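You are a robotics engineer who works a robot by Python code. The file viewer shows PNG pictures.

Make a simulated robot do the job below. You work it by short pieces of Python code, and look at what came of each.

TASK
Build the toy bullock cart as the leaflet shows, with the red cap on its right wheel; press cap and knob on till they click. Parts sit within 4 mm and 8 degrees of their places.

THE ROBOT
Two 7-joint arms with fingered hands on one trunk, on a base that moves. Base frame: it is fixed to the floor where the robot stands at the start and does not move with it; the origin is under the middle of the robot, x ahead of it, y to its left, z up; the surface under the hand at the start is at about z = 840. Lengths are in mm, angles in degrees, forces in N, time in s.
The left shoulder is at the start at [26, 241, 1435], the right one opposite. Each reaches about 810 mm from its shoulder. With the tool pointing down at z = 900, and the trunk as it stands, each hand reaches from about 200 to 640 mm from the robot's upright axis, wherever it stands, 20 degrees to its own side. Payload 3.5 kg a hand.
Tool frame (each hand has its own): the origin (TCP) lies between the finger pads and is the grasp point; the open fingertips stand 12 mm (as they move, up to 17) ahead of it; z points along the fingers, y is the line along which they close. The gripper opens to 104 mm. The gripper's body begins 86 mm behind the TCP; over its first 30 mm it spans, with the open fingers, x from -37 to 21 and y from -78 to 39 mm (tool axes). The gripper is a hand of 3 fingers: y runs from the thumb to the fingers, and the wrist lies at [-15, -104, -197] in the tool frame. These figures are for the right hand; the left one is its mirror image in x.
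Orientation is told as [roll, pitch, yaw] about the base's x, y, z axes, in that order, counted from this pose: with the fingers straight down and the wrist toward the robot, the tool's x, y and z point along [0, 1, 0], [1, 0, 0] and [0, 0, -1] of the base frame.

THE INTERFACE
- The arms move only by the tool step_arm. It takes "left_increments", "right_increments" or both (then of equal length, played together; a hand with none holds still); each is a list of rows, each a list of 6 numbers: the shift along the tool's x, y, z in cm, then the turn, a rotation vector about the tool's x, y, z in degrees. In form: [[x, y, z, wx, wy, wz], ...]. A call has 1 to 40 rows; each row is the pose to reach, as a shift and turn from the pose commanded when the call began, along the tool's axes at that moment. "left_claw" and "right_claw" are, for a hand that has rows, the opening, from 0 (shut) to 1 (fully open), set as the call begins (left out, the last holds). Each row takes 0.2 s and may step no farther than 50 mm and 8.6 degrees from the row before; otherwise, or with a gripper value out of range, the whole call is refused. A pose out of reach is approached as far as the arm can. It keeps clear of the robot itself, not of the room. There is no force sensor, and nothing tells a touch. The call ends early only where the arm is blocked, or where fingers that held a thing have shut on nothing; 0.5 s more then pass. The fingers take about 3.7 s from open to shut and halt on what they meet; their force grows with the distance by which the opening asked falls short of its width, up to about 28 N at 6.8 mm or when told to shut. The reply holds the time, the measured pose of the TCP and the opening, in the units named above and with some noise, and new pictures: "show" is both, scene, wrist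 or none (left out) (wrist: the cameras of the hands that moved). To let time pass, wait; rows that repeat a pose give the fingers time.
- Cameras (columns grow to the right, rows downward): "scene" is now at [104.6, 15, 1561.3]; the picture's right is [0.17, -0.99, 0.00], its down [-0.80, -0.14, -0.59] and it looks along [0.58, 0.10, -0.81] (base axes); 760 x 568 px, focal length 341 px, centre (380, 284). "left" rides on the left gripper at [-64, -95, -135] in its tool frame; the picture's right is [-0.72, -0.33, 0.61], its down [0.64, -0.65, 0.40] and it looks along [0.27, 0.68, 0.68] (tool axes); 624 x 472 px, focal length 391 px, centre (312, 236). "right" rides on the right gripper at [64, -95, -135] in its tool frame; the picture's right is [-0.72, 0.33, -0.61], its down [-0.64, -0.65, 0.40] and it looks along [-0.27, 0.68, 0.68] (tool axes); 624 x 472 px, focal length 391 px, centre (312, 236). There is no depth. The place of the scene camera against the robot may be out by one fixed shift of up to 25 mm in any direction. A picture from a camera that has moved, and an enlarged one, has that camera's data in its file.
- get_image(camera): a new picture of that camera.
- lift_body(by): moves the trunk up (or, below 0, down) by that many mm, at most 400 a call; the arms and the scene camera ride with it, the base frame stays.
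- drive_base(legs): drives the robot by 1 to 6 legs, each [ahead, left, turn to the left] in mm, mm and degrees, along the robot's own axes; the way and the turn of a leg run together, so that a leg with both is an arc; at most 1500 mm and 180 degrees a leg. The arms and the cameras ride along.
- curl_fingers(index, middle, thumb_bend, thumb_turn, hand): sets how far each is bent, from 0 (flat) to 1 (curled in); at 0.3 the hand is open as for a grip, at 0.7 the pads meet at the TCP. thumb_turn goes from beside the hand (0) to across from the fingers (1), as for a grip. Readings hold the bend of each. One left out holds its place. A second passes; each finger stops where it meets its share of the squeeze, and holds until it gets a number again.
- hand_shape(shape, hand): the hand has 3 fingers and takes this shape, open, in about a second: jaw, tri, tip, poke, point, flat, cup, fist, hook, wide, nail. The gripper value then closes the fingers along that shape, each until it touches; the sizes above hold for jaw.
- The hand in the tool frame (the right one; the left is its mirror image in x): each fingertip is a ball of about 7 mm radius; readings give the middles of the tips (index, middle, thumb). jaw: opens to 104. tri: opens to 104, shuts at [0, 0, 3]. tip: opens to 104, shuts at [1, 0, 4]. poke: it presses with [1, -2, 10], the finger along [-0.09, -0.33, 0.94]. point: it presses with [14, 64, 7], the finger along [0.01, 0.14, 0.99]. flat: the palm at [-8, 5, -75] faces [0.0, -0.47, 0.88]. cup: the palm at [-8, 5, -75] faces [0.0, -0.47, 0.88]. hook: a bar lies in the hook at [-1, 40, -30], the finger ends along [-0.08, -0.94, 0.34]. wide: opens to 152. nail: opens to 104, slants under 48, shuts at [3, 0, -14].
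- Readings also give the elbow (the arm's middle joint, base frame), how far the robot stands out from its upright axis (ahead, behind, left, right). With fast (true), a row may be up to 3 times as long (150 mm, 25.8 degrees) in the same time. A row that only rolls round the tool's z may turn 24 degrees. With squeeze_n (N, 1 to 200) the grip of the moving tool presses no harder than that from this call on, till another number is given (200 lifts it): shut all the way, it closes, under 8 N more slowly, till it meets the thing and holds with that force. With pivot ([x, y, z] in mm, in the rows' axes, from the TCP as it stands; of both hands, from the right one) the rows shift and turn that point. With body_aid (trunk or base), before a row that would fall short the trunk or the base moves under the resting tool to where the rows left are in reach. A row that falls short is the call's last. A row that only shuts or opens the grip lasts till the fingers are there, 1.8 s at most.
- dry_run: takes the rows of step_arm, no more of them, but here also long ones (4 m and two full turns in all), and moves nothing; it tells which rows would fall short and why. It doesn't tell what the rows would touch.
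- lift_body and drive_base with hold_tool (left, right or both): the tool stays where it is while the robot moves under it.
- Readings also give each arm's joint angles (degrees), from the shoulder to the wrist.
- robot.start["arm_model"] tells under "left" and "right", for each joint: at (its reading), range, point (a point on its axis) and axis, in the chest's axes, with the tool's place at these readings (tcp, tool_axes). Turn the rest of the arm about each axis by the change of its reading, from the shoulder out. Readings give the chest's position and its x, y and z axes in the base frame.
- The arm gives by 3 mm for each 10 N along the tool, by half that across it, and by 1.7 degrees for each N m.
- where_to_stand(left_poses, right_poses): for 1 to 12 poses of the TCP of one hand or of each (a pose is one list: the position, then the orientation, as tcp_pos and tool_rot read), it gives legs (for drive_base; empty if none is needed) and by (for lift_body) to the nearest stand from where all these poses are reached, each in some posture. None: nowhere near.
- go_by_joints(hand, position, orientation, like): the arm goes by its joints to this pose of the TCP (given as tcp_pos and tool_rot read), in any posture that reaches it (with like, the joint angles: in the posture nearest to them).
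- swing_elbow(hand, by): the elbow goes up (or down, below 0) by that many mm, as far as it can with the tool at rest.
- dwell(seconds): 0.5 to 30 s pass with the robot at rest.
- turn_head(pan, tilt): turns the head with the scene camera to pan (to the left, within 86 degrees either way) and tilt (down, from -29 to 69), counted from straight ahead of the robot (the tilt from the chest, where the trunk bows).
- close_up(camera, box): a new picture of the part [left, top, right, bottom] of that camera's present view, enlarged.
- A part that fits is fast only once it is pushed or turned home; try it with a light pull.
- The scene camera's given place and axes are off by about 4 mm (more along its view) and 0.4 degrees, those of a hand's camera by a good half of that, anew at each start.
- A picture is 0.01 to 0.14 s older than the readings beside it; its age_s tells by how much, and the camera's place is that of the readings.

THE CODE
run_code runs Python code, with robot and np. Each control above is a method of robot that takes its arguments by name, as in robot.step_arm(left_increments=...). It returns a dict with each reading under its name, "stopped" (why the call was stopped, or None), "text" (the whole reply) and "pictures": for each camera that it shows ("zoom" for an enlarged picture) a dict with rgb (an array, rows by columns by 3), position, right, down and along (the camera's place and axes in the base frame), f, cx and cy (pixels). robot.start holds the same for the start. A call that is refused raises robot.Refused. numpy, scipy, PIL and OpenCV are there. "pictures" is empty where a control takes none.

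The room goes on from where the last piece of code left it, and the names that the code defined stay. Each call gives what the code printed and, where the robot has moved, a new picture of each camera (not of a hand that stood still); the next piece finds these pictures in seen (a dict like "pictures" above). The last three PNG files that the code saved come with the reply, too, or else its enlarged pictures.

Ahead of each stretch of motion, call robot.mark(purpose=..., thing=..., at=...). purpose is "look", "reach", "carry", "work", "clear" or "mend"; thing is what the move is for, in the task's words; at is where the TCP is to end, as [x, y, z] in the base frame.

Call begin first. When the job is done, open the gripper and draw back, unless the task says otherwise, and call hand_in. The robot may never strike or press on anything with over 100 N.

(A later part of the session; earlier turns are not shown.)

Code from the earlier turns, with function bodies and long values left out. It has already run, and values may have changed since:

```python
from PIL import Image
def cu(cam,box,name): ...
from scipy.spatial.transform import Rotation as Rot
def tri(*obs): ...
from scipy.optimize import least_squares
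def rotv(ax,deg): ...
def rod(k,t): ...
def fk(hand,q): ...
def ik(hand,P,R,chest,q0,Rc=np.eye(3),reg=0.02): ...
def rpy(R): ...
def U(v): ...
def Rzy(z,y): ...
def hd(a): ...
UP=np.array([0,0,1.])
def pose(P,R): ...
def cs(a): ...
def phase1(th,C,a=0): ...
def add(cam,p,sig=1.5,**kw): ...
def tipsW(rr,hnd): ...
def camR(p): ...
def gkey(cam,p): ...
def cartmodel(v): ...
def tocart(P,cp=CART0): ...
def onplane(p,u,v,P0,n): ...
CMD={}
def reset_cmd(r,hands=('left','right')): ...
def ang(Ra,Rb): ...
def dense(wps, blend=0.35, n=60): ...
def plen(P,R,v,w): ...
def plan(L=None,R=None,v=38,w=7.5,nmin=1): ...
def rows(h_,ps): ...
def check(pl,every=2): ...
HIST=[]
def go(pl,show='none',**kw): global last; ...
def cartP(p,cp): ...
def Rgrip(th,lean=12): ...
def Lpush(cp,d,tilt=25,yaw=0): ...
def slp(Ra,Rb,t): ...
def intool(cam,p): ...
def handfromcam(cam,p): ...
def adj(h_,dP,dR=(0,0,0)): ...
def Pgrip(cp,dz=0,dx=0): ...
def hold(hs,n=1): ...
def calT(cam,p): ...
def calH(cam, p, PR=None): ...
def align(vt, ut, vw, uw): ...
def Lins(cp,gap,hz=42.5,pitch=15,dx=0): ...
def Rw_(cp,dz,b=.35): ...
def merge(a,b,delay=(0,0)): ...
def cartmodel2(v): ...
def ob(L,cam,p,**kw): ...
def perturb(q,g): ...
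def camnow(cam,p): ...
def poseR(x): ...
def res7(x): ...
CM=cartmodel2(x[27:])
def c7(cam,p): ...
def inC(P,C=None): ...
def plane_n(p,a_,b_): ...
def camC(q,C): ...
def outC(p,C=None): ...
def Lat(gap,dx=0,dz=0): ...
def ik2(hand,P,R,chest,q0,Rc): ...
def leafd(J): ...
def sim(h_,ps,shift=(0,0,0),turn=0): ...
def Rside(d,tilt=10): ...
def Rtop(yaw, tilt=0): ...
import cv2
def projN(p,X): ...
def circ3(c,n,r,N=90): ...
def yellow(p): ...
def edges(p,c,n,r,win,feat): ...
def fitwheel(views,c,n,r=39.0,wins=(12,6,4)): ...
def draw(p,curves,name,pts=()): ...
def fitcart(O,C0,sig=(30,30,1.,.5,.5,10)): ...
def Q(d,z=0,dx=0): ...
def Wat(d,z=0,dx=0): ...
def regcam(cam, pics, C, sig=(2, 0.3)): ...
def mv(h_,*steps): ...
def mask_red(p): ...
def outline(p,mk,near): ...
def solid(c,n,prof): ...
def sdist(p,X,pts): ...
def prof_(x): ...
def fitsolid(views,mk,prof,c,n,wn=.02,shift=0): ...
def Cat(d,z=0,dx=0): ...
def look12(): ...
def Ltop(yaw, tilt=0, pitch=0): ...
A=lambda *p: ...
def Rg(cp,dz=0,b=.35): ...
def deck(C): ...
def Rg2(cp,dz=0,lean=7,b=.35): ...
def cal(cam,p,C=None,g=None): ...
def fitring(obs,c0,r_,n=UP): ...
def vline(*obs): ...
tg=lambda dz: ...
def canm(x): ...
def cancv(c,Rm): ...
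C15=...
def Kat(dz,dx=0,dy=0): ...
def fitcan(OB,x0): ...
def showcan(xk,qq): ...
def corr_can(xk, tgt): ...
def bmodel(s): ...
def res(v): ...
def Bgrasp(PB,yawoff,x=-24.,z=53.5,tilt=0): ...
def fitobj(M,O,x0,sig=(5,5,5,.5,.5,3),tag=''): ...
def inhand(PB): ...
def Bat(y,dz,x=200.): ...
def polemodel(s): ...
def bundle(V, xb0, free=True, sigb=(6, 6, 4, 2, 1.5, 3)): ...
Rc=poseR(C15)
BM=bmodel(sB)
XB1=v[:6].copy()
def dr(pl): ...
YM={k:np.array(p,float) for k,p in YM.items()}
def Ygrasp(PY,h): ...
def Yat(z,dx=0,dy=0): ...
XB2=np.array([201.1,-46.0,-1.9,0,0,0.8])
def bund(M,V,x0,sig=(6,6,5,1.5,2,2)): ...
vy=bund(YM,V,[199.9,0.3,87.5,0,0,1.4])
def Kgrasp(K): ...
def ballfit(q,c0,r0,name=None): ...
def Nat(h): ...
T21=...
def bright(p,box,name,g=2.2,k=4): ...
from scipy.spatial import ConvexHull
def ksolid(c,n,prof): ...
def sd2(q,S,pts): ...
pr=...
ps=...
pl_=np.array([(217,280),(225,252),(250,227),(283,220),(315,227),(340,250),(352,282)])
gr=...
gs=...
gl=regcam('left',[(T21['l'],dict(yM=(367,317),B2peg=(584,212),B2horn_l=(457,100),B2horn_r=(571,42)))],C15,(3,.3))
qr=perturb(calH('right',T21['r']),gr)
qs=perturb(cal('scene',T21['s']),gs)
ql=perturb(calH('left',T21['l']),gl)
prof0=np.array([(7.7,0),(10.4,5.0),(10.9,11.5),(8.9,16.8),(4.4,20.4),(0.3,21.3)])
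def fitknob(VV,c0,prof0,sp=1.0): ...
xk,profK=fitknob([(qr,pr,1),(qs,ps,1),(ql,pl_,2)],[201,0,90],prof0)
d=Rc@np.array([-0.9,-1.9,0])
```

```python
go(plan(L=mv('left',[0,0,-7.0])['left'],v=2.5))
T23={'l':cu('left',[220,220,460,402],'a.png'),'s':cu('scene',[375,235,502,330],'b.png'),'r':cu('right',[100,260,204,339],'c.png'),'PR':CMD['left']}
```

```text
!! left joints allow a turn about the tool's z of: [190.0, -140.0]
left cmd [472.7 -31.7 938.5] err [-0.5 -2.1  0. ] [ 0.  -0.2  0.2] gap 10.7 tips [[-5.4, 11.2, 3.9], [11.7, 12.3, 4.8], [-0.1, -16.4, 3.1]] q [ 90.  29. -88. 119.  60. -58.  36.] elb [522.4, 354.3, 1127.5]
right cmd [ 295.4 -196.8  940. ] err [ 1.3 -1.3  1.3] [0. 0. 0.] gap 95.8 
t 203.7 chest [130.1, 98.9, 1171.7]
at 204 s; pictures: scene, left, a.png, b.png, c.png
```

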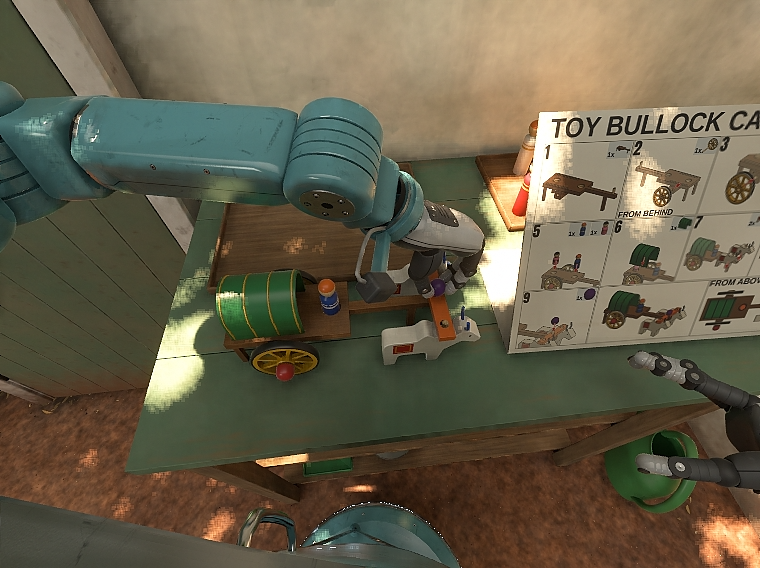

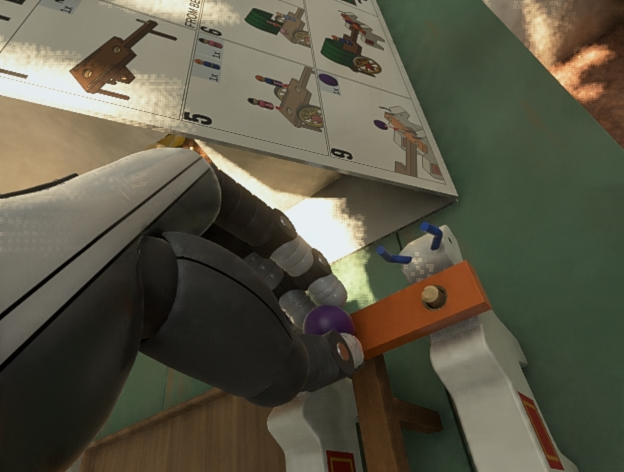

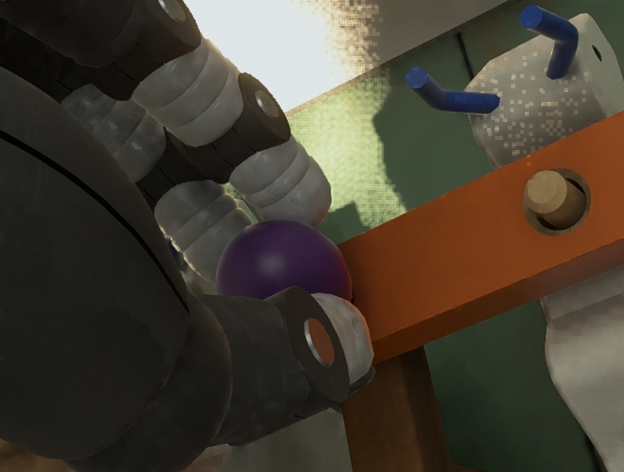

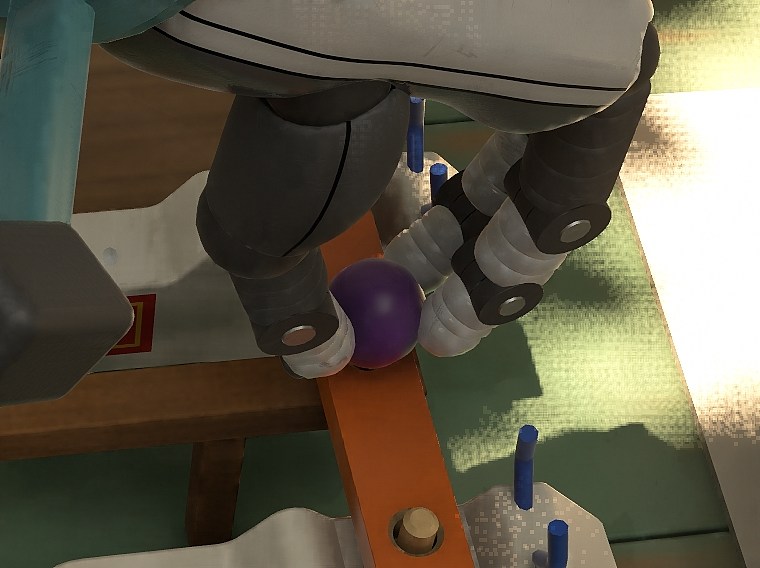

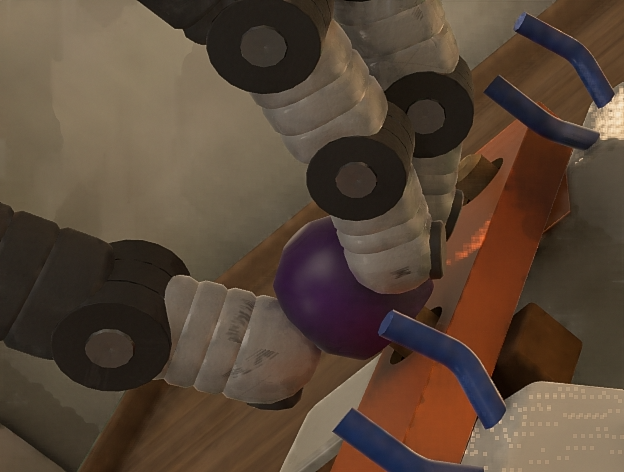

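```python
REF=cu('scene',[200,250,390,392],'ref.png')
robot.mark(purpose='work',thing='knob',at=[float(x) for x in CMD['left'][0]+[0,0,-8]])
go(plan(L=mv('left',[0,0,-7.5])['left'],v=1.8),left_claw=0,squeeze_n=16)
T24={'c':cu('scene',[200,250,390,392],'a.png'),'s':cu('scene',[375,235,502,330],'b.png'),'r':cu('right',[100,260,204,339],'c.png'),'PR':CMD['left']}
```

```text
!! left joints allow a turn about the tool's z of: [190.0, -140.0]
left cmd [472.7 -31.7 931. ] err [-0.5 -1.1  1.4] [-0.2 -0.4  0.1] gap 11.5 tips [[-6.0, 10.7, 2.8], [11.0, 11.7, 4.5], [-0.3, -14.9, 3.4]] q [ 90.  29. -89. 119.  59. -58.  36.] elb [519.9, 353.8, 1123.4]
right cmd [ 295.4 -196.8  940. ] err [ 1.1 -1.2  1.3] [0. 0. 0.] gap 95.8 
t 205.4 chest [129.8, 99.1, 1171.8]
at 205 s; pictures: scene, left, a.png, b.png, c.png
```

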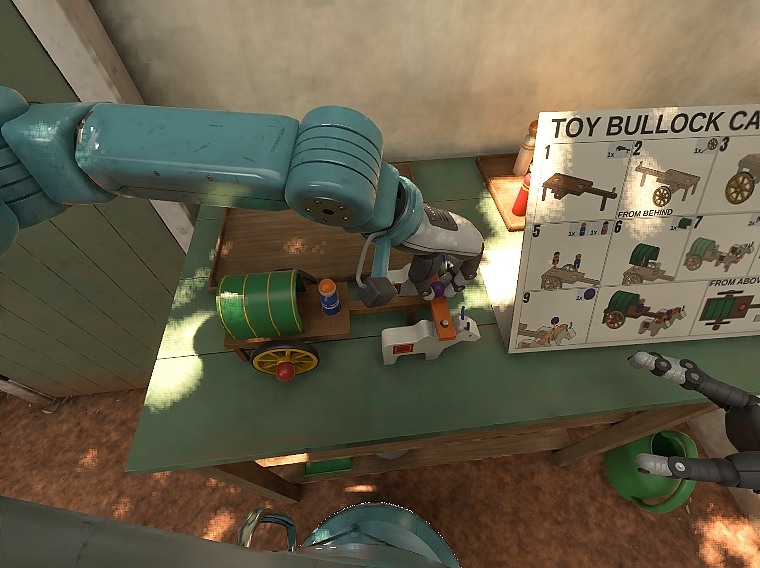

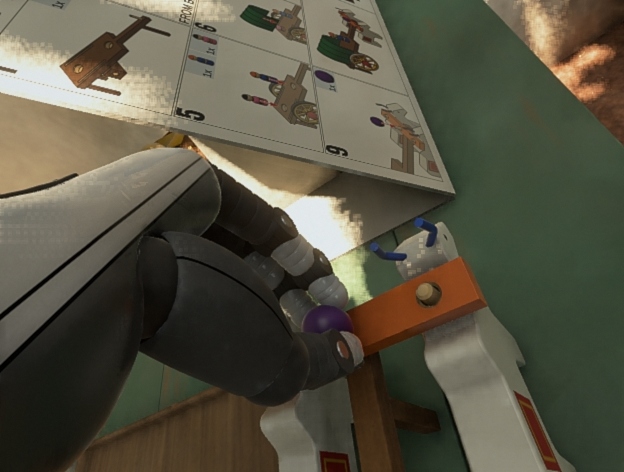

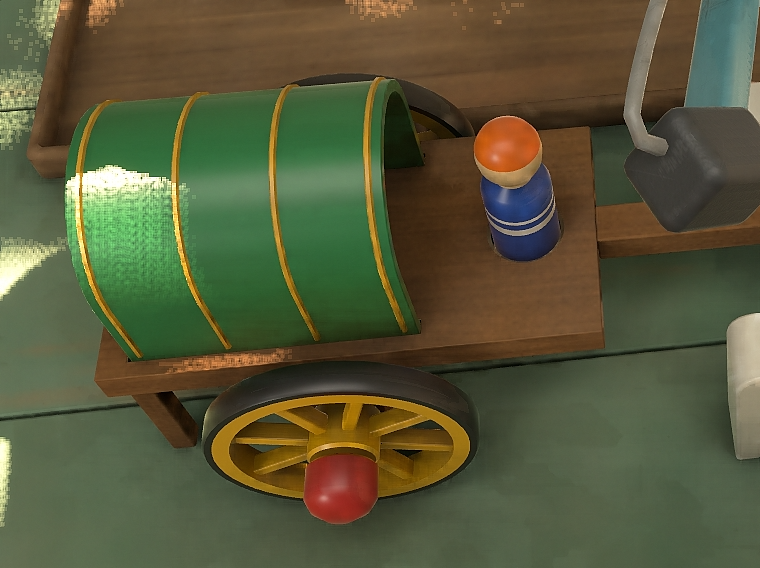

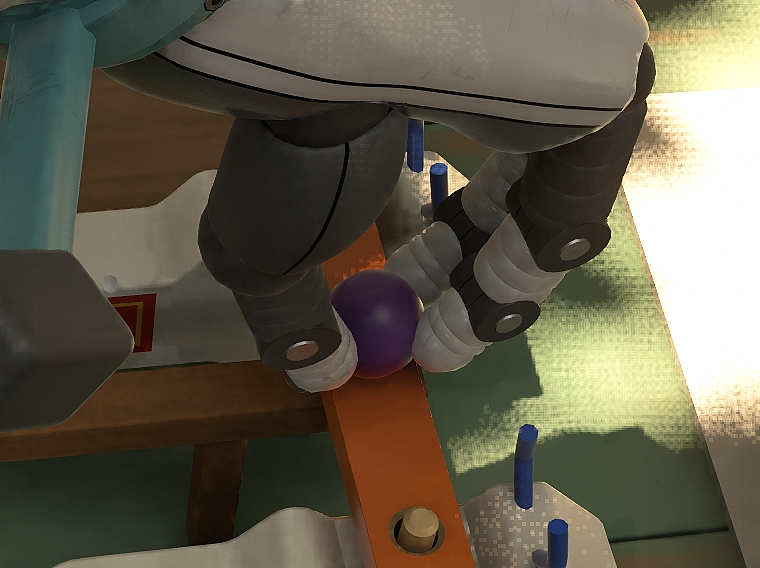

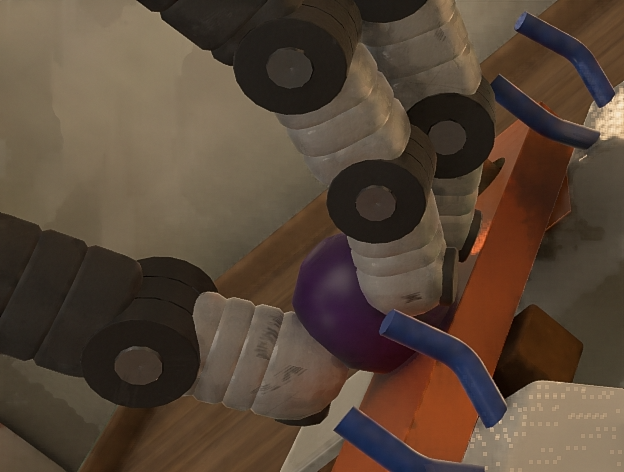

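```python
def shift(a,b,box,m=14):
    x0,y0,x1,y1=box;g=lambda p:cv2.cvtColor(p['rgb'],cv2.COLOR_RGB2GRAY).astype(np.float32)
    r=cv2.matchTemplate(g(b)[y0-m:y1+m,x0-m:x1+m],g(a)[y0:y1,x0:x1],cv2.TM_CCOEFF_NORMED);_,mx,_,(i,j)=cv2.minMaxLoc(r)
    f=lambda l,c,r_:0.5*(l-r_)/(l-2*c+r_)
    try: return round(i-m+f(r[j,i-1],r[j,i],r[j,i+1]),1),round(j-m+f(r[j-1,i],r[j,i],r[j+1,i]),1),round(mx,2)
    except IndexError: return i-m,j-m,round(mx,2)
def cartshift(p): print({n:tuple(float(x) for x in np.round(shift(REF,p,b),2)) for n,b in dict(rear=(90,340,200,450),cap=(295,440,390,530),driver=(465,110,570,265),tray=(20,130,64,180),deckfront=(560,300,620,360)).items()})
cartshift(T24['c'])
bright(T24['r'],(280,210,520,430),'a.png');bright(T24['s'],(300,240,460,420),'b.png',2,5)
```

```text
{'rear': (0.6, -0.3, 0.95), 'cap': (0.6, -0.7, 0.91), 'driver': (1.0, 0.2, 0.97), 'tray': (0.3, -0.1, 0.97), 'deckfront': (-0.3, -0.2, 0.94)}
at 205 s; pictures: a.png, b.png
```

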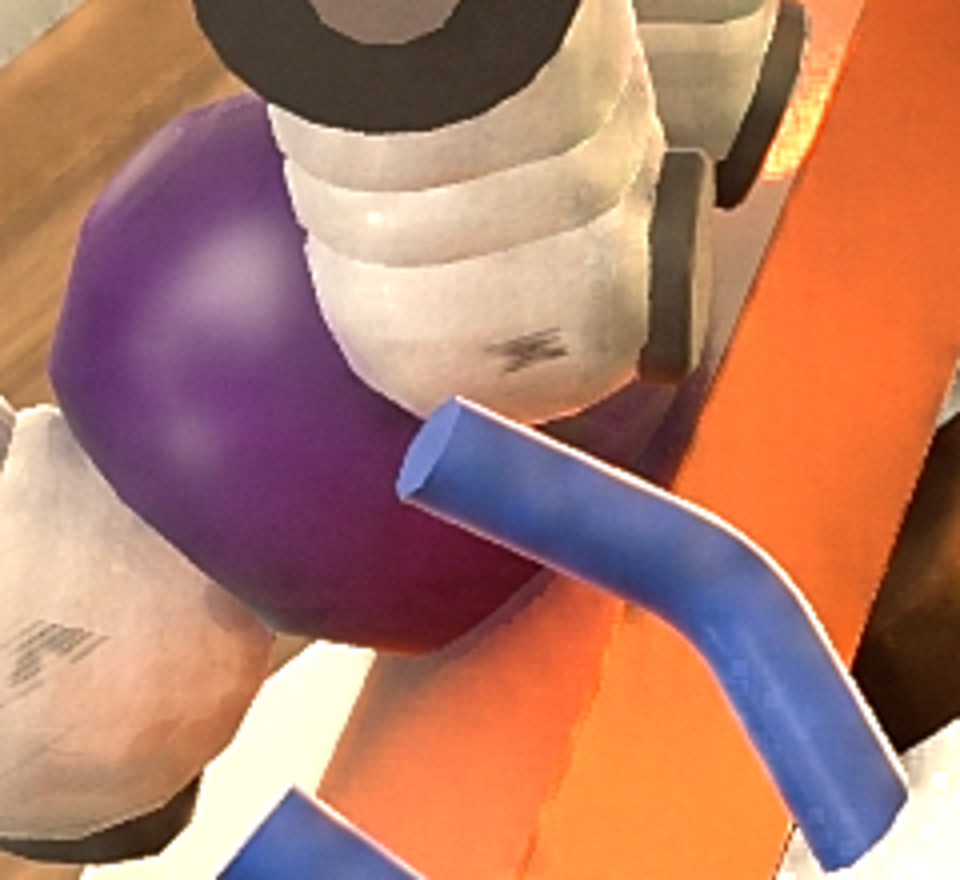

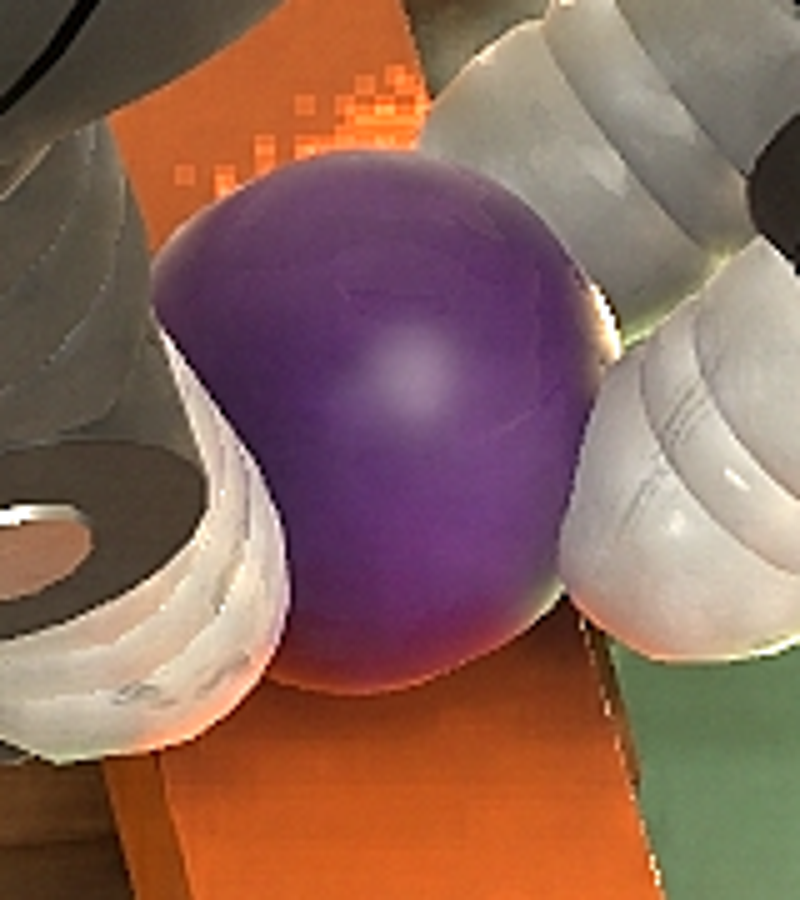

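```python
pr=np.array([(250,92),(195,107),(135,160),(88,215),(66,290),(50,372),(60,405),(115,495),(200,565),(272,630),(345,645),(420,656),(480,622),(540,575)])/4+[280,210]
ps=np.array([(152,268),(200,208),(260,174),(320,153),(390,148),(470,168),(540,220),(595,285),(620,345),(562,592),(500,640),(430,682),(360,696),(300,688),(268,677)])/5+[300,240]
qr=perturb(calH('right',T24['r']),gr);qs=perturb(cal('scene',T24['s']),gs)
xk,_=fitknob([(qr,pr,1),(qs,ps,1)],[200,0,77],profK,.1)
print([np.round(h[4],1).tolist() for h in HIST if h[1]=='left'][-6:])
# yoke top height from the right camera: front top edge and front bottom edge
for uv in ((462,290),(482,252),(515,120)): print(inC(onplane(qr,*uv,outC([209.6,0,0],C15),rotv(UP,1.3)@Rc[:,0]),C15))
print(inC(onplane(qr,510,320,outC([209.6,0,0],C15),rotv(UP,1.3)@Rc[:,0]),C15))
```

```text
knob bottom [200.26, -0.16, 75.76] lean fwd,left [-0.5  0.9] sd [0.32, 0.23, 0.1, 1.77, 1.19] prof [[8.1, 0.0], [10.4, 5.1], [10.6, 12.0], [8.5, 17.3], [4.0, 20.8], [0.3, 21.4]] rms 1.0772659363437491
[[0.6, -1.8, -1.8], [0.6, -1.6, -1.6], [0.1, -2.0, -2.5], [-0.4, -2.3, -1.0], [-0.5, -2.1, 0.0], [-0.5, -1.1, 1.4]]
[209.5   3.6  75.6]
[209.3  15.6  74.8]
[208.4  54.6  78.4]
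[209.5   5.7  65.7]
at 205 s; pictures: none, as the robot has not moved
```

```python
go(mv('left',[0,0,-1.2],[0,0,-2.4],[0,0,-3.3]))
T25={'c':cu('scene',[200,250,390,392],'a.png'),'s':cu('scene',[375,235,502,330],'b.png'),'r':cu('right',[100,260,204,339],'c.png'),'PR':CMD['left']}
cartshift(T25['c'])
```

```text
!! left joints allow a turn about the tool's z of: [190.0, -140.0]
left cmd [472.7 -31.7 927.7] err [-0.3 -3.   2.7] [-0.3 -0.4  0.1] gap 12.1 tips [[-6.0, 10.7, 2.8], [11.3, 13.4, 4.2], [-0.3, -14.9, 3.4]] q [ 89.  29. -89. 119.  59. -58.  36.] elb [520.8, 351.2, 1121.5]
right cmd [ 295.4 -196.8  940. ] err [ 1.  -1.2  1.3] [0. 0. 0.] gap 95.8 
t 206.3 chest [129.7, 99.0, 1171.8]
{'rear': (-1.2, 0.3, 0.87), 'cap': (1.4, -0.3, 0.91), 'driver': (1.1, 0.9, 0.96), 'tray': (0.3, -0.2, 0.96), 'deckfront': (1.1, -0.4, 0.9)}
at 207 s; pictures: scene, left, a.png, b.png, c.png
```

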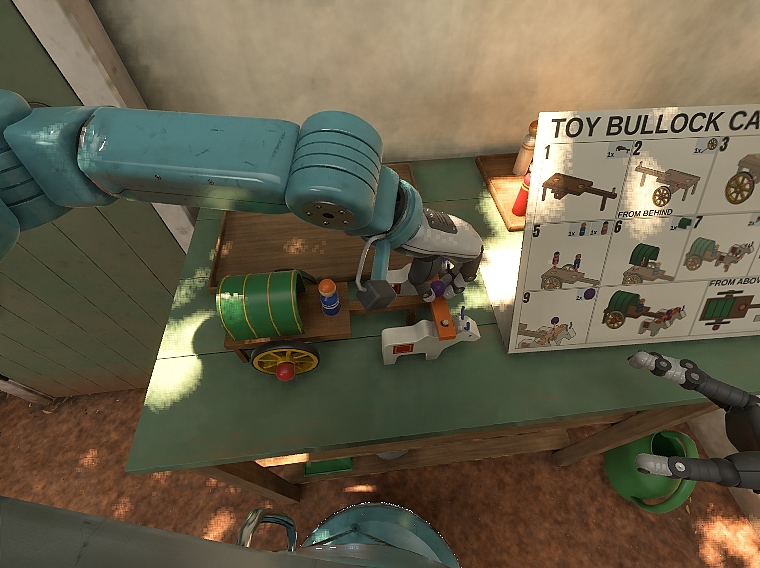

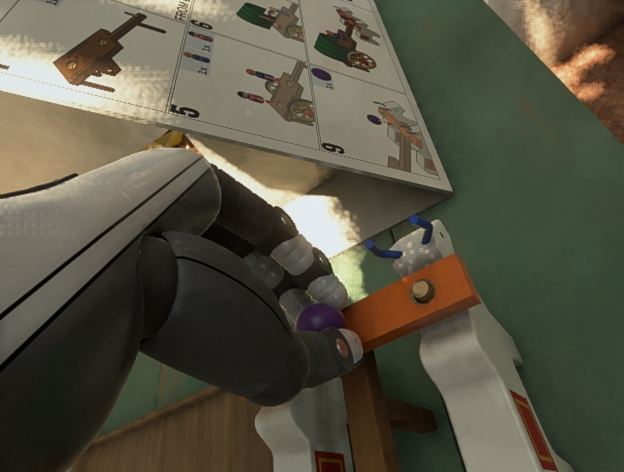

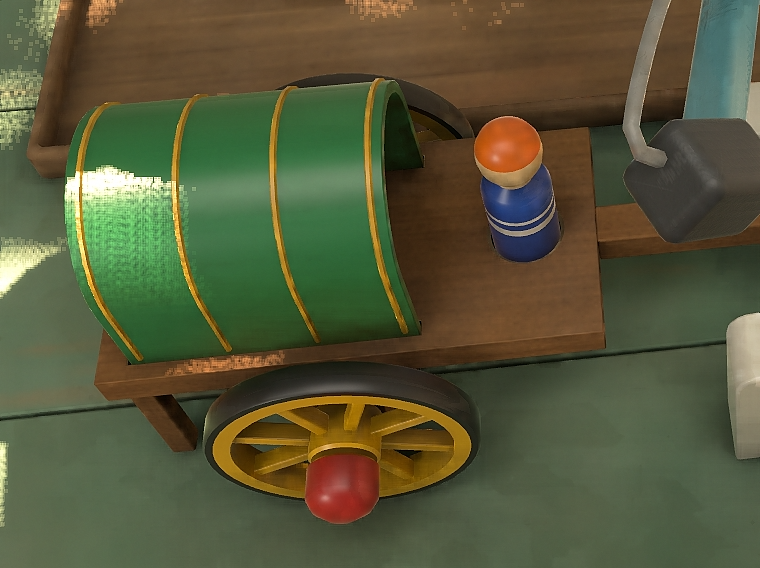

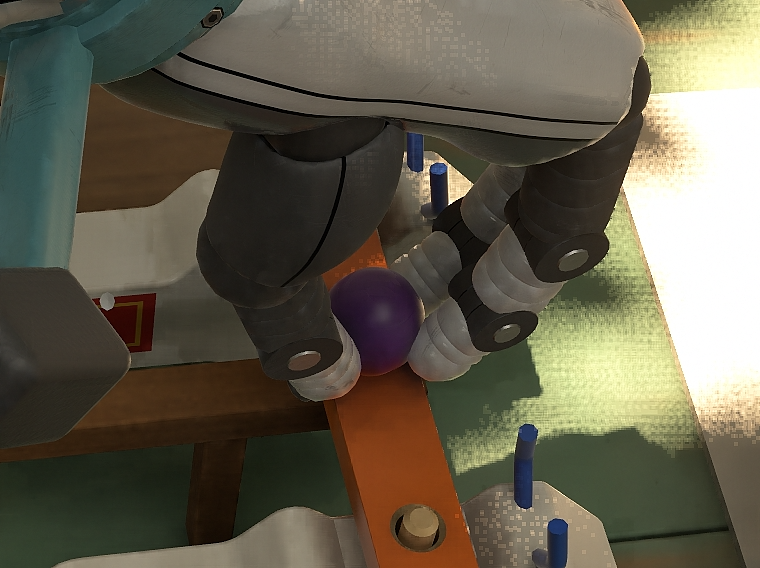

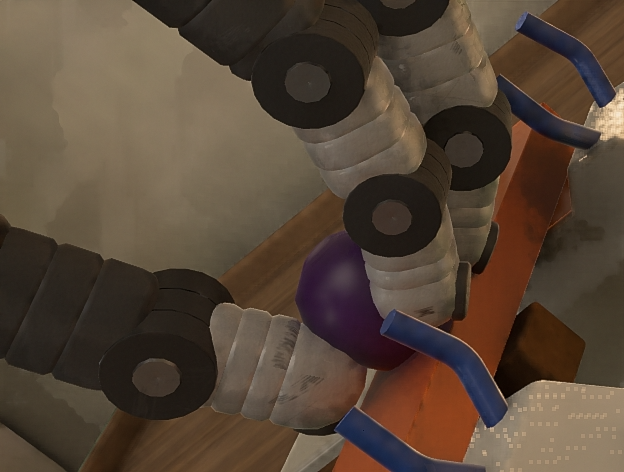

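```python
robot.mark(purpose='work',thing='knob',at=[float(x) for x in CMD['left'][0]+[0,0,8]])
go(mv('left',[0,0.2,2],[0,0.4,4.5],[0,0.5,6.5],[0,0.5,8]))
T26={'c':cu('scene',[200,250,390,392],'a.png'),'s':cu('scene',[375,235,502,330],'b.png'),'r':cu('right',[100,260,204,339],'c.png'),'PR':CMD['left']}
cartshift(T26['c'])
```

```text
!! left joints allow a turn about the tool's z of: [190.0, -140.0]
left cmd [472.7 -31.2 935.7] err [-1.7 -0.1 -2. ] [ 0.  -0.2  0.1] gap 11.6 tips [[-6.0, 10.7, 2.8], [11.8, 12.9, 4.0], [-0.3, -14.9, 3.4]] q [ 90.  29. -88. 119.  60. -58.  36.] elb [519.9, 350.4, 1125.7]
right cmd [ 295.4 -196.8  940. ] err [ 1.4 -1.3  1.4] [0. 0. 0.] gap 95.8 
t 208.6 chest [130.2, 98.9, 1171.7]
{'rear': (-4.5, 4.9, 0.83), 'cap': (-2.2, 0.4, 0.9), 'driver': (-5.9, -0.1, 0.93), 'tray': (-1.3, -0.3, 0.87), 'deckfront': (-3.3, 0.2, 0.92)}
at 209 s; pictures: scene, left, a.png, b.png, c.png
```

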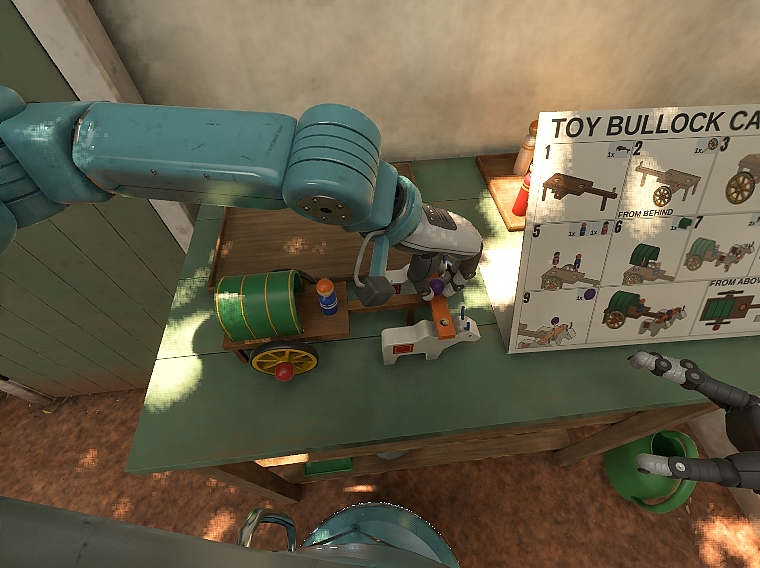

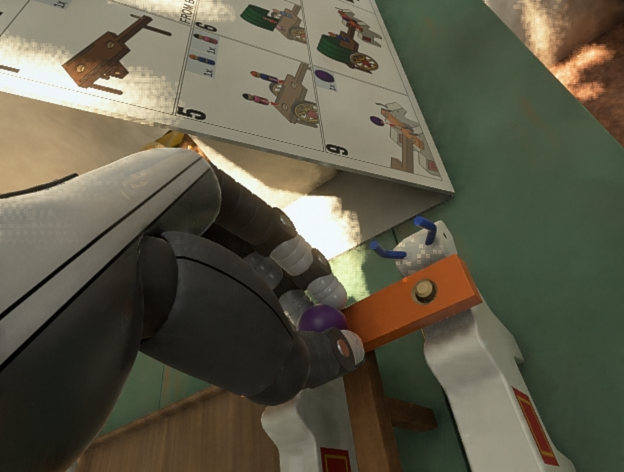

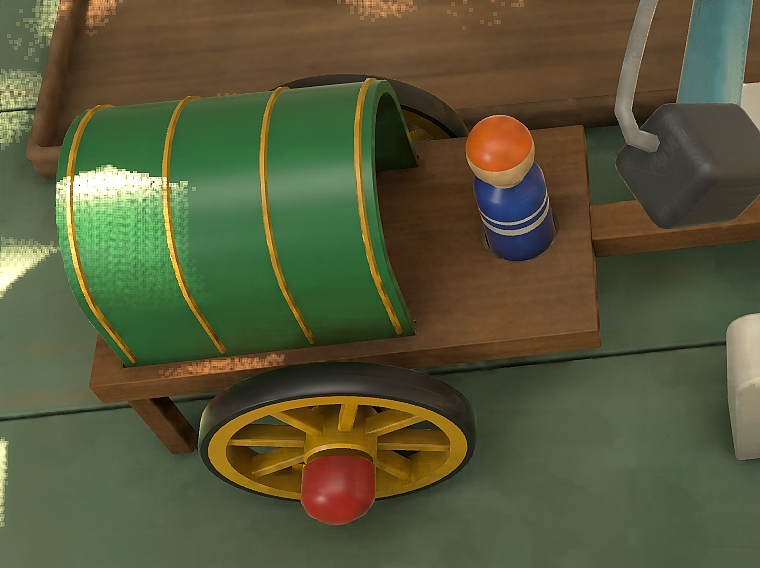

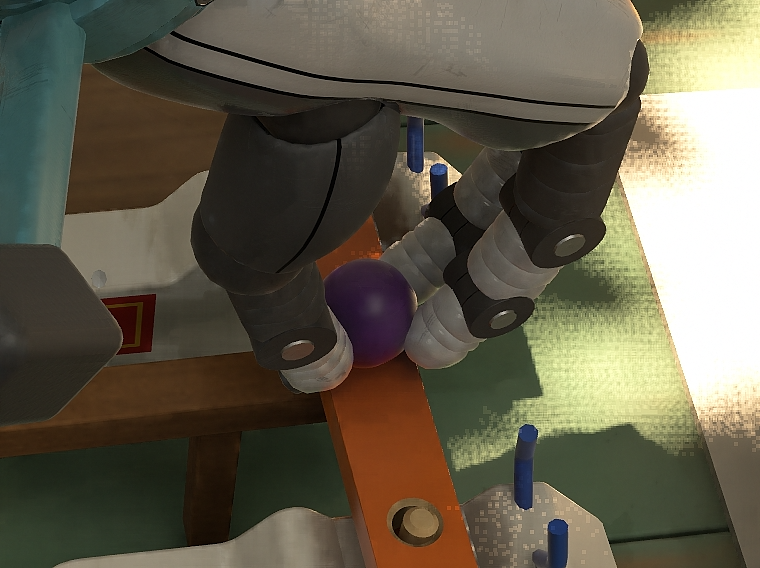

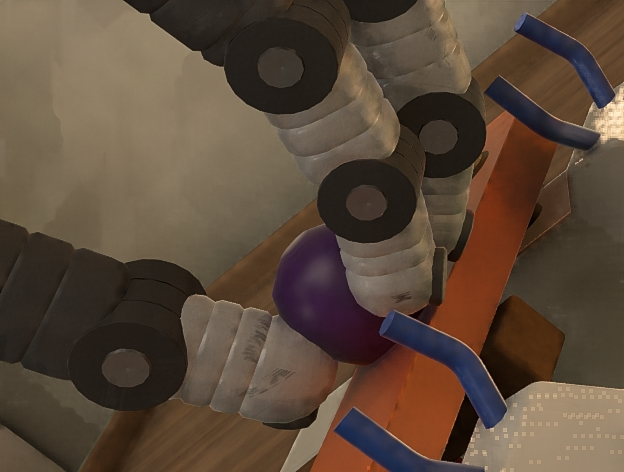

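```python
P0,R0=CMD['left']
go(mv('left',[0.3,-0.4,-1.8],[0.6,-0.8,-3.4]))
P0,R0=CMD['left'];END=np.array([560.,60.,1075.])
robot.mark(purpose='clear',thing='knob',at=END.tolist())
go(hold(['left']),left_claw=0.33)
pl=plan(L=[(P0+[0,0,45],R0),(P0+[20,20,95],R0),(END,R0)],v=30);dr(pl)
go({'left':pl['left'][:3]})
go({'left':pl['left'][3:]},left_claw=0.8)
F={'c':cu('scene',[200,250,390,392],'a.png'),'s':cu('scene',[355,245,525,372],'b.png'),'r':cu('right',[100,250,260,371],'c.png')}
cartshift(F['c'])
```

```text
!! left joints allow a turn about the tool's z of: [190.0, -140.0]
left cmd [473.3 -32.  932.3] err [-1.7 -1.6 -1.4] [ 0.  -0.2  0.1] gap 11.8 tips [[-6.0, 10.7, 2.8], [11.8, 12.9, 4.0], [-0.3, -14.9, 3.4]] q [ 90.  29. -89. 119.  59. -58.  36.] elb [518.5, 352.0, 1121.8]
right cmd [ 295.4 -196.8  940. ] err [ 1.4 -1.3  1.4] [0. 0. 0.] gap 95.8 
t 209.3 chest [130.2, 98.9, 1171.7]
!! left joints allow a turn about the tool's z of: [190.0, -140.0]
left cmd [473.3 -32.  932.3] err [-1.8 -1.7 -1.2] [ 0.  -0.2  0.1] gap 34.6 tips [[-5.8, 22.9, 2.7], [10.8, 24.7, 4.3], [-0.3, -25.7, 2.5]] q [ 90.  29. -89. 119.  59. -58.  36.] elb [518.5, 352.0, 1121.8]
right cmd [ 295.4 -196.8  940. ] err [ 1.3 -1.3  1.3] [0. 0. 0.] gap 95.8 
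t 210.6 chest [130.1, 98.9, 1171.7]
every row is in reach
!! left joints allow a turn about the tool's z of: [190.0, -170.0]
left cmd [481.7 -23.6 998.3] err [-1.3 -2.3 -1.2] [ 0.  -0.2  0.1] gap 35.2 tips [[-6.5, 23.9, 2.9], [10.8, 24.7, 4.3], [-0.3, -25.7, 2.5]] q [ 97.  31. -84. 120.  71. -62.  33.] elb [521.8, 361.0, 1163.9]
right cmd [ 295.4 -196.8  940. ] err [ 1.4 -1.4  1.2] [0. 0. 0.] gap 95.8 
t 211.7 chest [130.0, 98.8, 1172.1]
!! left joints allow a turn about the tool's z of: [160.0, -190.0]
left cmd [ 560.   60. 1075.] err [-1.6  0.1 -2.6] [ 0.  -0.2  0.1] gap 82.7 tips [[-5.8, 48.7, 3.8], [10.7, 47.2, 3.7], [-0.3, -49.5, 1.7]] q [102.  46. -74. 112.  93. -67.   8.] elb [503.7, 436.2, 1187.8]
right cmd [ 295.4 -196.8  940. ] err [ 1.3 -1.4  1.3] [0. 0. 0.] gap 95.8 
t 213.4 chest [130.0, 98.9, 1172.1]
{'rear': (0.6, 6.0, 0.84), 'cap': (2.2, 0.5, 0.9), 'driver': (-0.2, 2.3, 0.94), 'tray': (-0.2, 0.1, 0.94), 'deckfront': (0.9, 0.1, 0.92)}
at 213 s; pictures: scene, left, a.png, b.png, c.png
```

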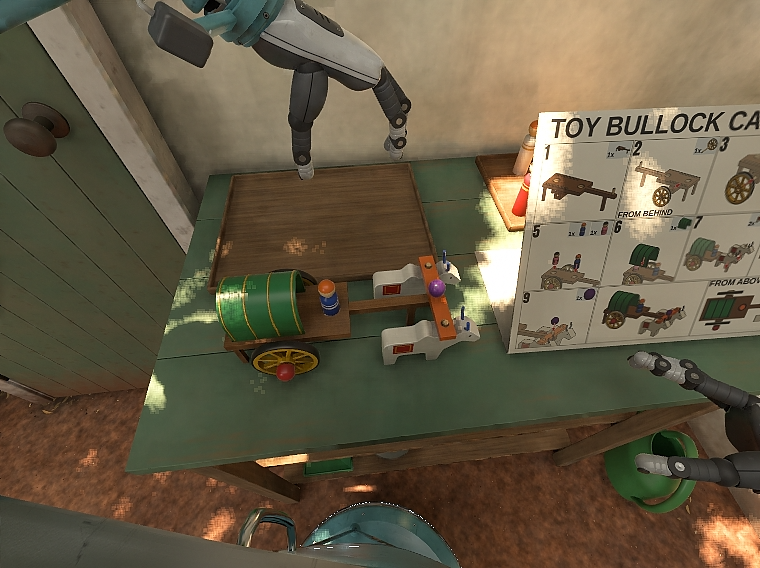

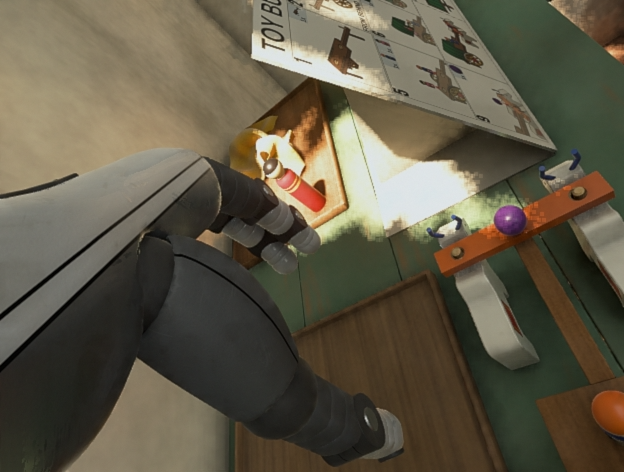

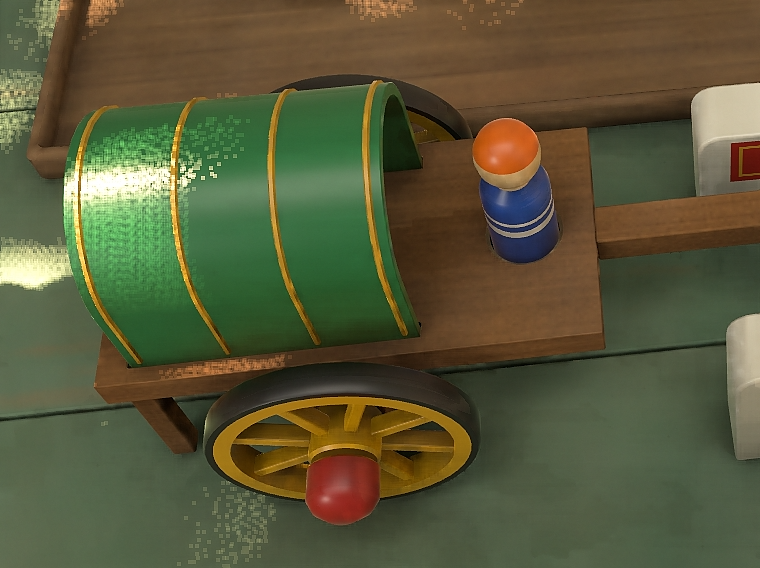

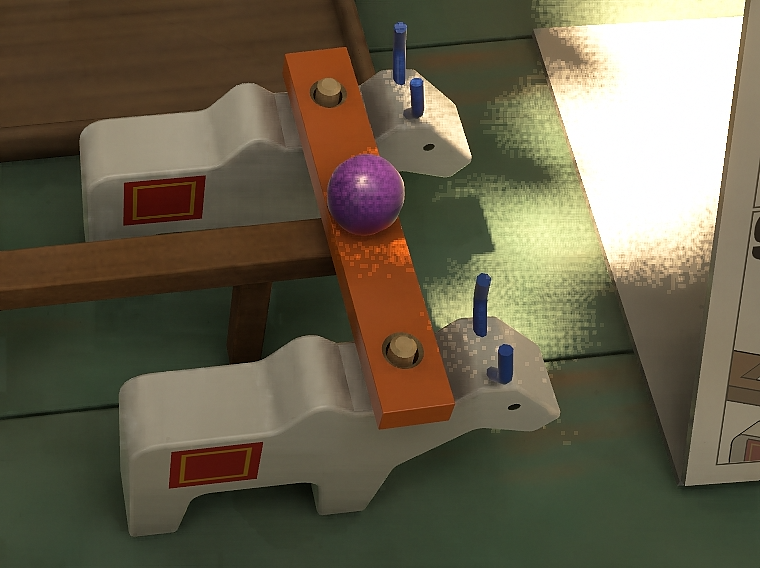

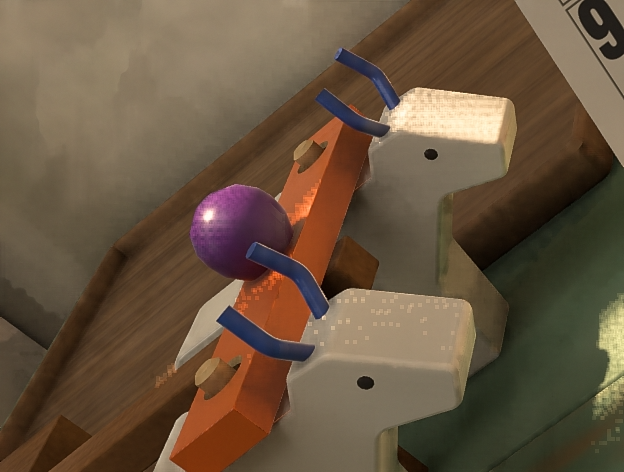

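```python
qc=cal('scene',F['c']);qs=cal('scene',F['s']);qr=perturb(calH('right',F['r']),vy[12:18])
C16=fitcart([(qc,dict(dRR=(95,387),dFR=(604,331),dFL=(587,127),slRro=(127,367),slRfo=(421,336),slLfi=(423,168),rL=(595,206),rR=(597,241))),(qr,dict(tL=(345,237),tLb=(379,264)))],C15,sig=(30,30,.7,.3,.5,10))
def rel(x): return np.round(inC(x[:3],C16),1).tolist(),np.round(Rot.from_matrix(poseR(C16).T@poseR(x)).as_euler('xyz',degrees=True),1).tolist()
w=lambda xb:np.r_[outC(xb[:3],C15),0,0,C15[5]+xb[5]]
b1=fitobj(BM,[(qs,dict(peg=(329,88),horn_l=(401,27),horn_r=(417,83),eye_r=(429,147),bTR_r=(124,182),bTF_r=(206,175),bBF_r=(202,218),bBR_r=(124,225))),(qr,dict(peg=(303,151),horn_r=(322,95),horn_l=(340,53),eye_r=(431,154)))],w(XB1))
b2=fitobj(BM,[(qs,dict(peg=(403,345),horn_l=(484,279),horn_r=(506,350),eye_r=(514,407),bTR_r=(171,452),bTF_r=(264,442),bBF_r=(257,479),bBR_r=(169,489))),(qr,dict(peg=(206,370),horn_r=(224,314),horn_l=(254,249),eye_r=(366,383)))],w(XB2))
yk=fitobj(YM,[(qs,dict(hL=(328,93),hR=(403,350),nL=(286,52),fL=(347,46),nR=(382,412),fR=(455,403),nRb=(378,429),fRb=(450,421))),(qr,dict(nR=(169,457),fR=(234,408)))],w(np.array([199.9,0,65.2,0,0,1.3])),sig=(5,5,3,1,1,3))
print('left bullock',rel(b1),'right bullock',rel(b2),'yoke',rel(yk))
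print('knob centre',inC(tri((qs,366,194),(qr,241,233))[0],C16))
cu('right',[0,345,160,466],'a.png');cu('left',[420,140,624,294],'b.png');cu('scene',[585,272,760,345],'c.png')
```

```text
cart [488.74, 167.94, 841.32, 0.25, -0.15, -92.12] rms 1.18
 [527.53, -33.12, 839.75, 0.14, -0.25, -92.43] res [0.7, -1.8, -0.0, 0.4, 0.6, 0.2, 0.1, -0.0, -0.3, 0.6, -1.0, 0.1, -0.4, 0.1, -0.6, 0.4, 0.8, -1.5, -0.9, -0.5, 0.1, 0.6, 0.3, 0.3]
 [434.42, -31.37, 839.57, -0.12, -0.25, -91.83] res [0.6, 1.3, -0.2, 0.9, 0.3, 1.2, 0.0, 0.0, -0.2, 0.3, -1.8, -0.1, -1.0, -0.0, -0.5, 0.0, 1.6, -0.3, 0.3, -1.8, -0.5, -0.1, -0.5, -1.4]
 [481.44, -32.19, 907.56, 0.62, 0.03, -90.8] res [0.8, -0.5, -0.4, 0.7, 0.1, 0.6, -0.4, 0.2, 1.4, 0.6, -0.6, 0.6, 0.0, 0.3, -2.4, -0.6, 0.4, -0.4, -0.4, -1.3]
left bullock ([199.5, 46.2, -2.3], [-0.1, -0.1, -0.3]) right bullock ([201.2, -46.9, -2.1], [-0.4, -0.1, 0.3]) yoke ([200.4, 0.4, 65.7], [0.4, 0.2, 1.3])
knob centre [199.8   0.4  85.4]
at 213 s; pictures: a.png, b.png, c.png
```

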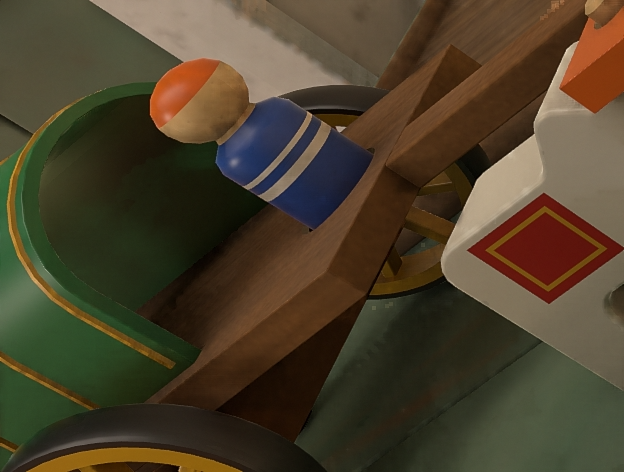

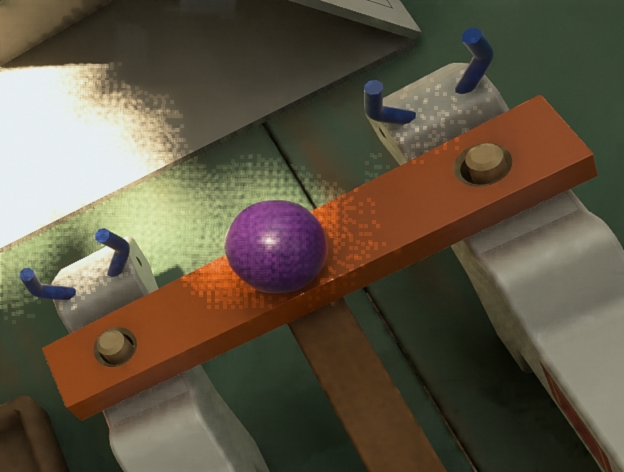

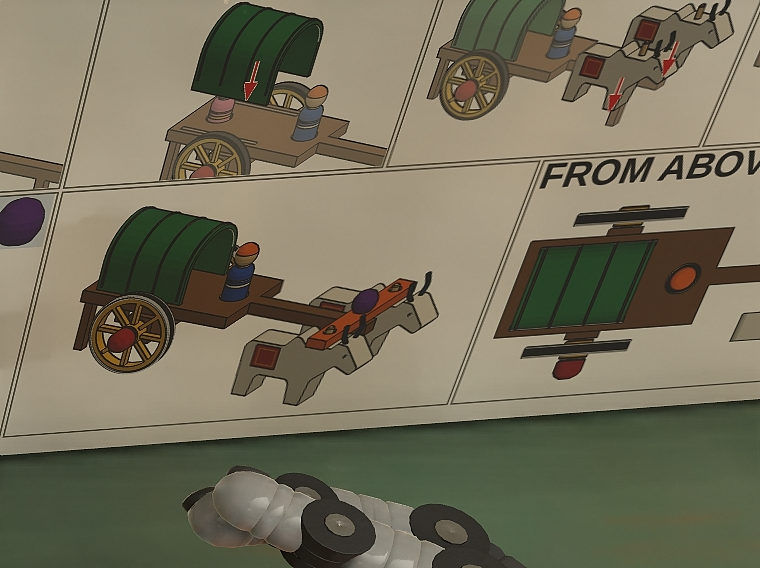

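Request:
hand_in()

```text
Handed in.
```

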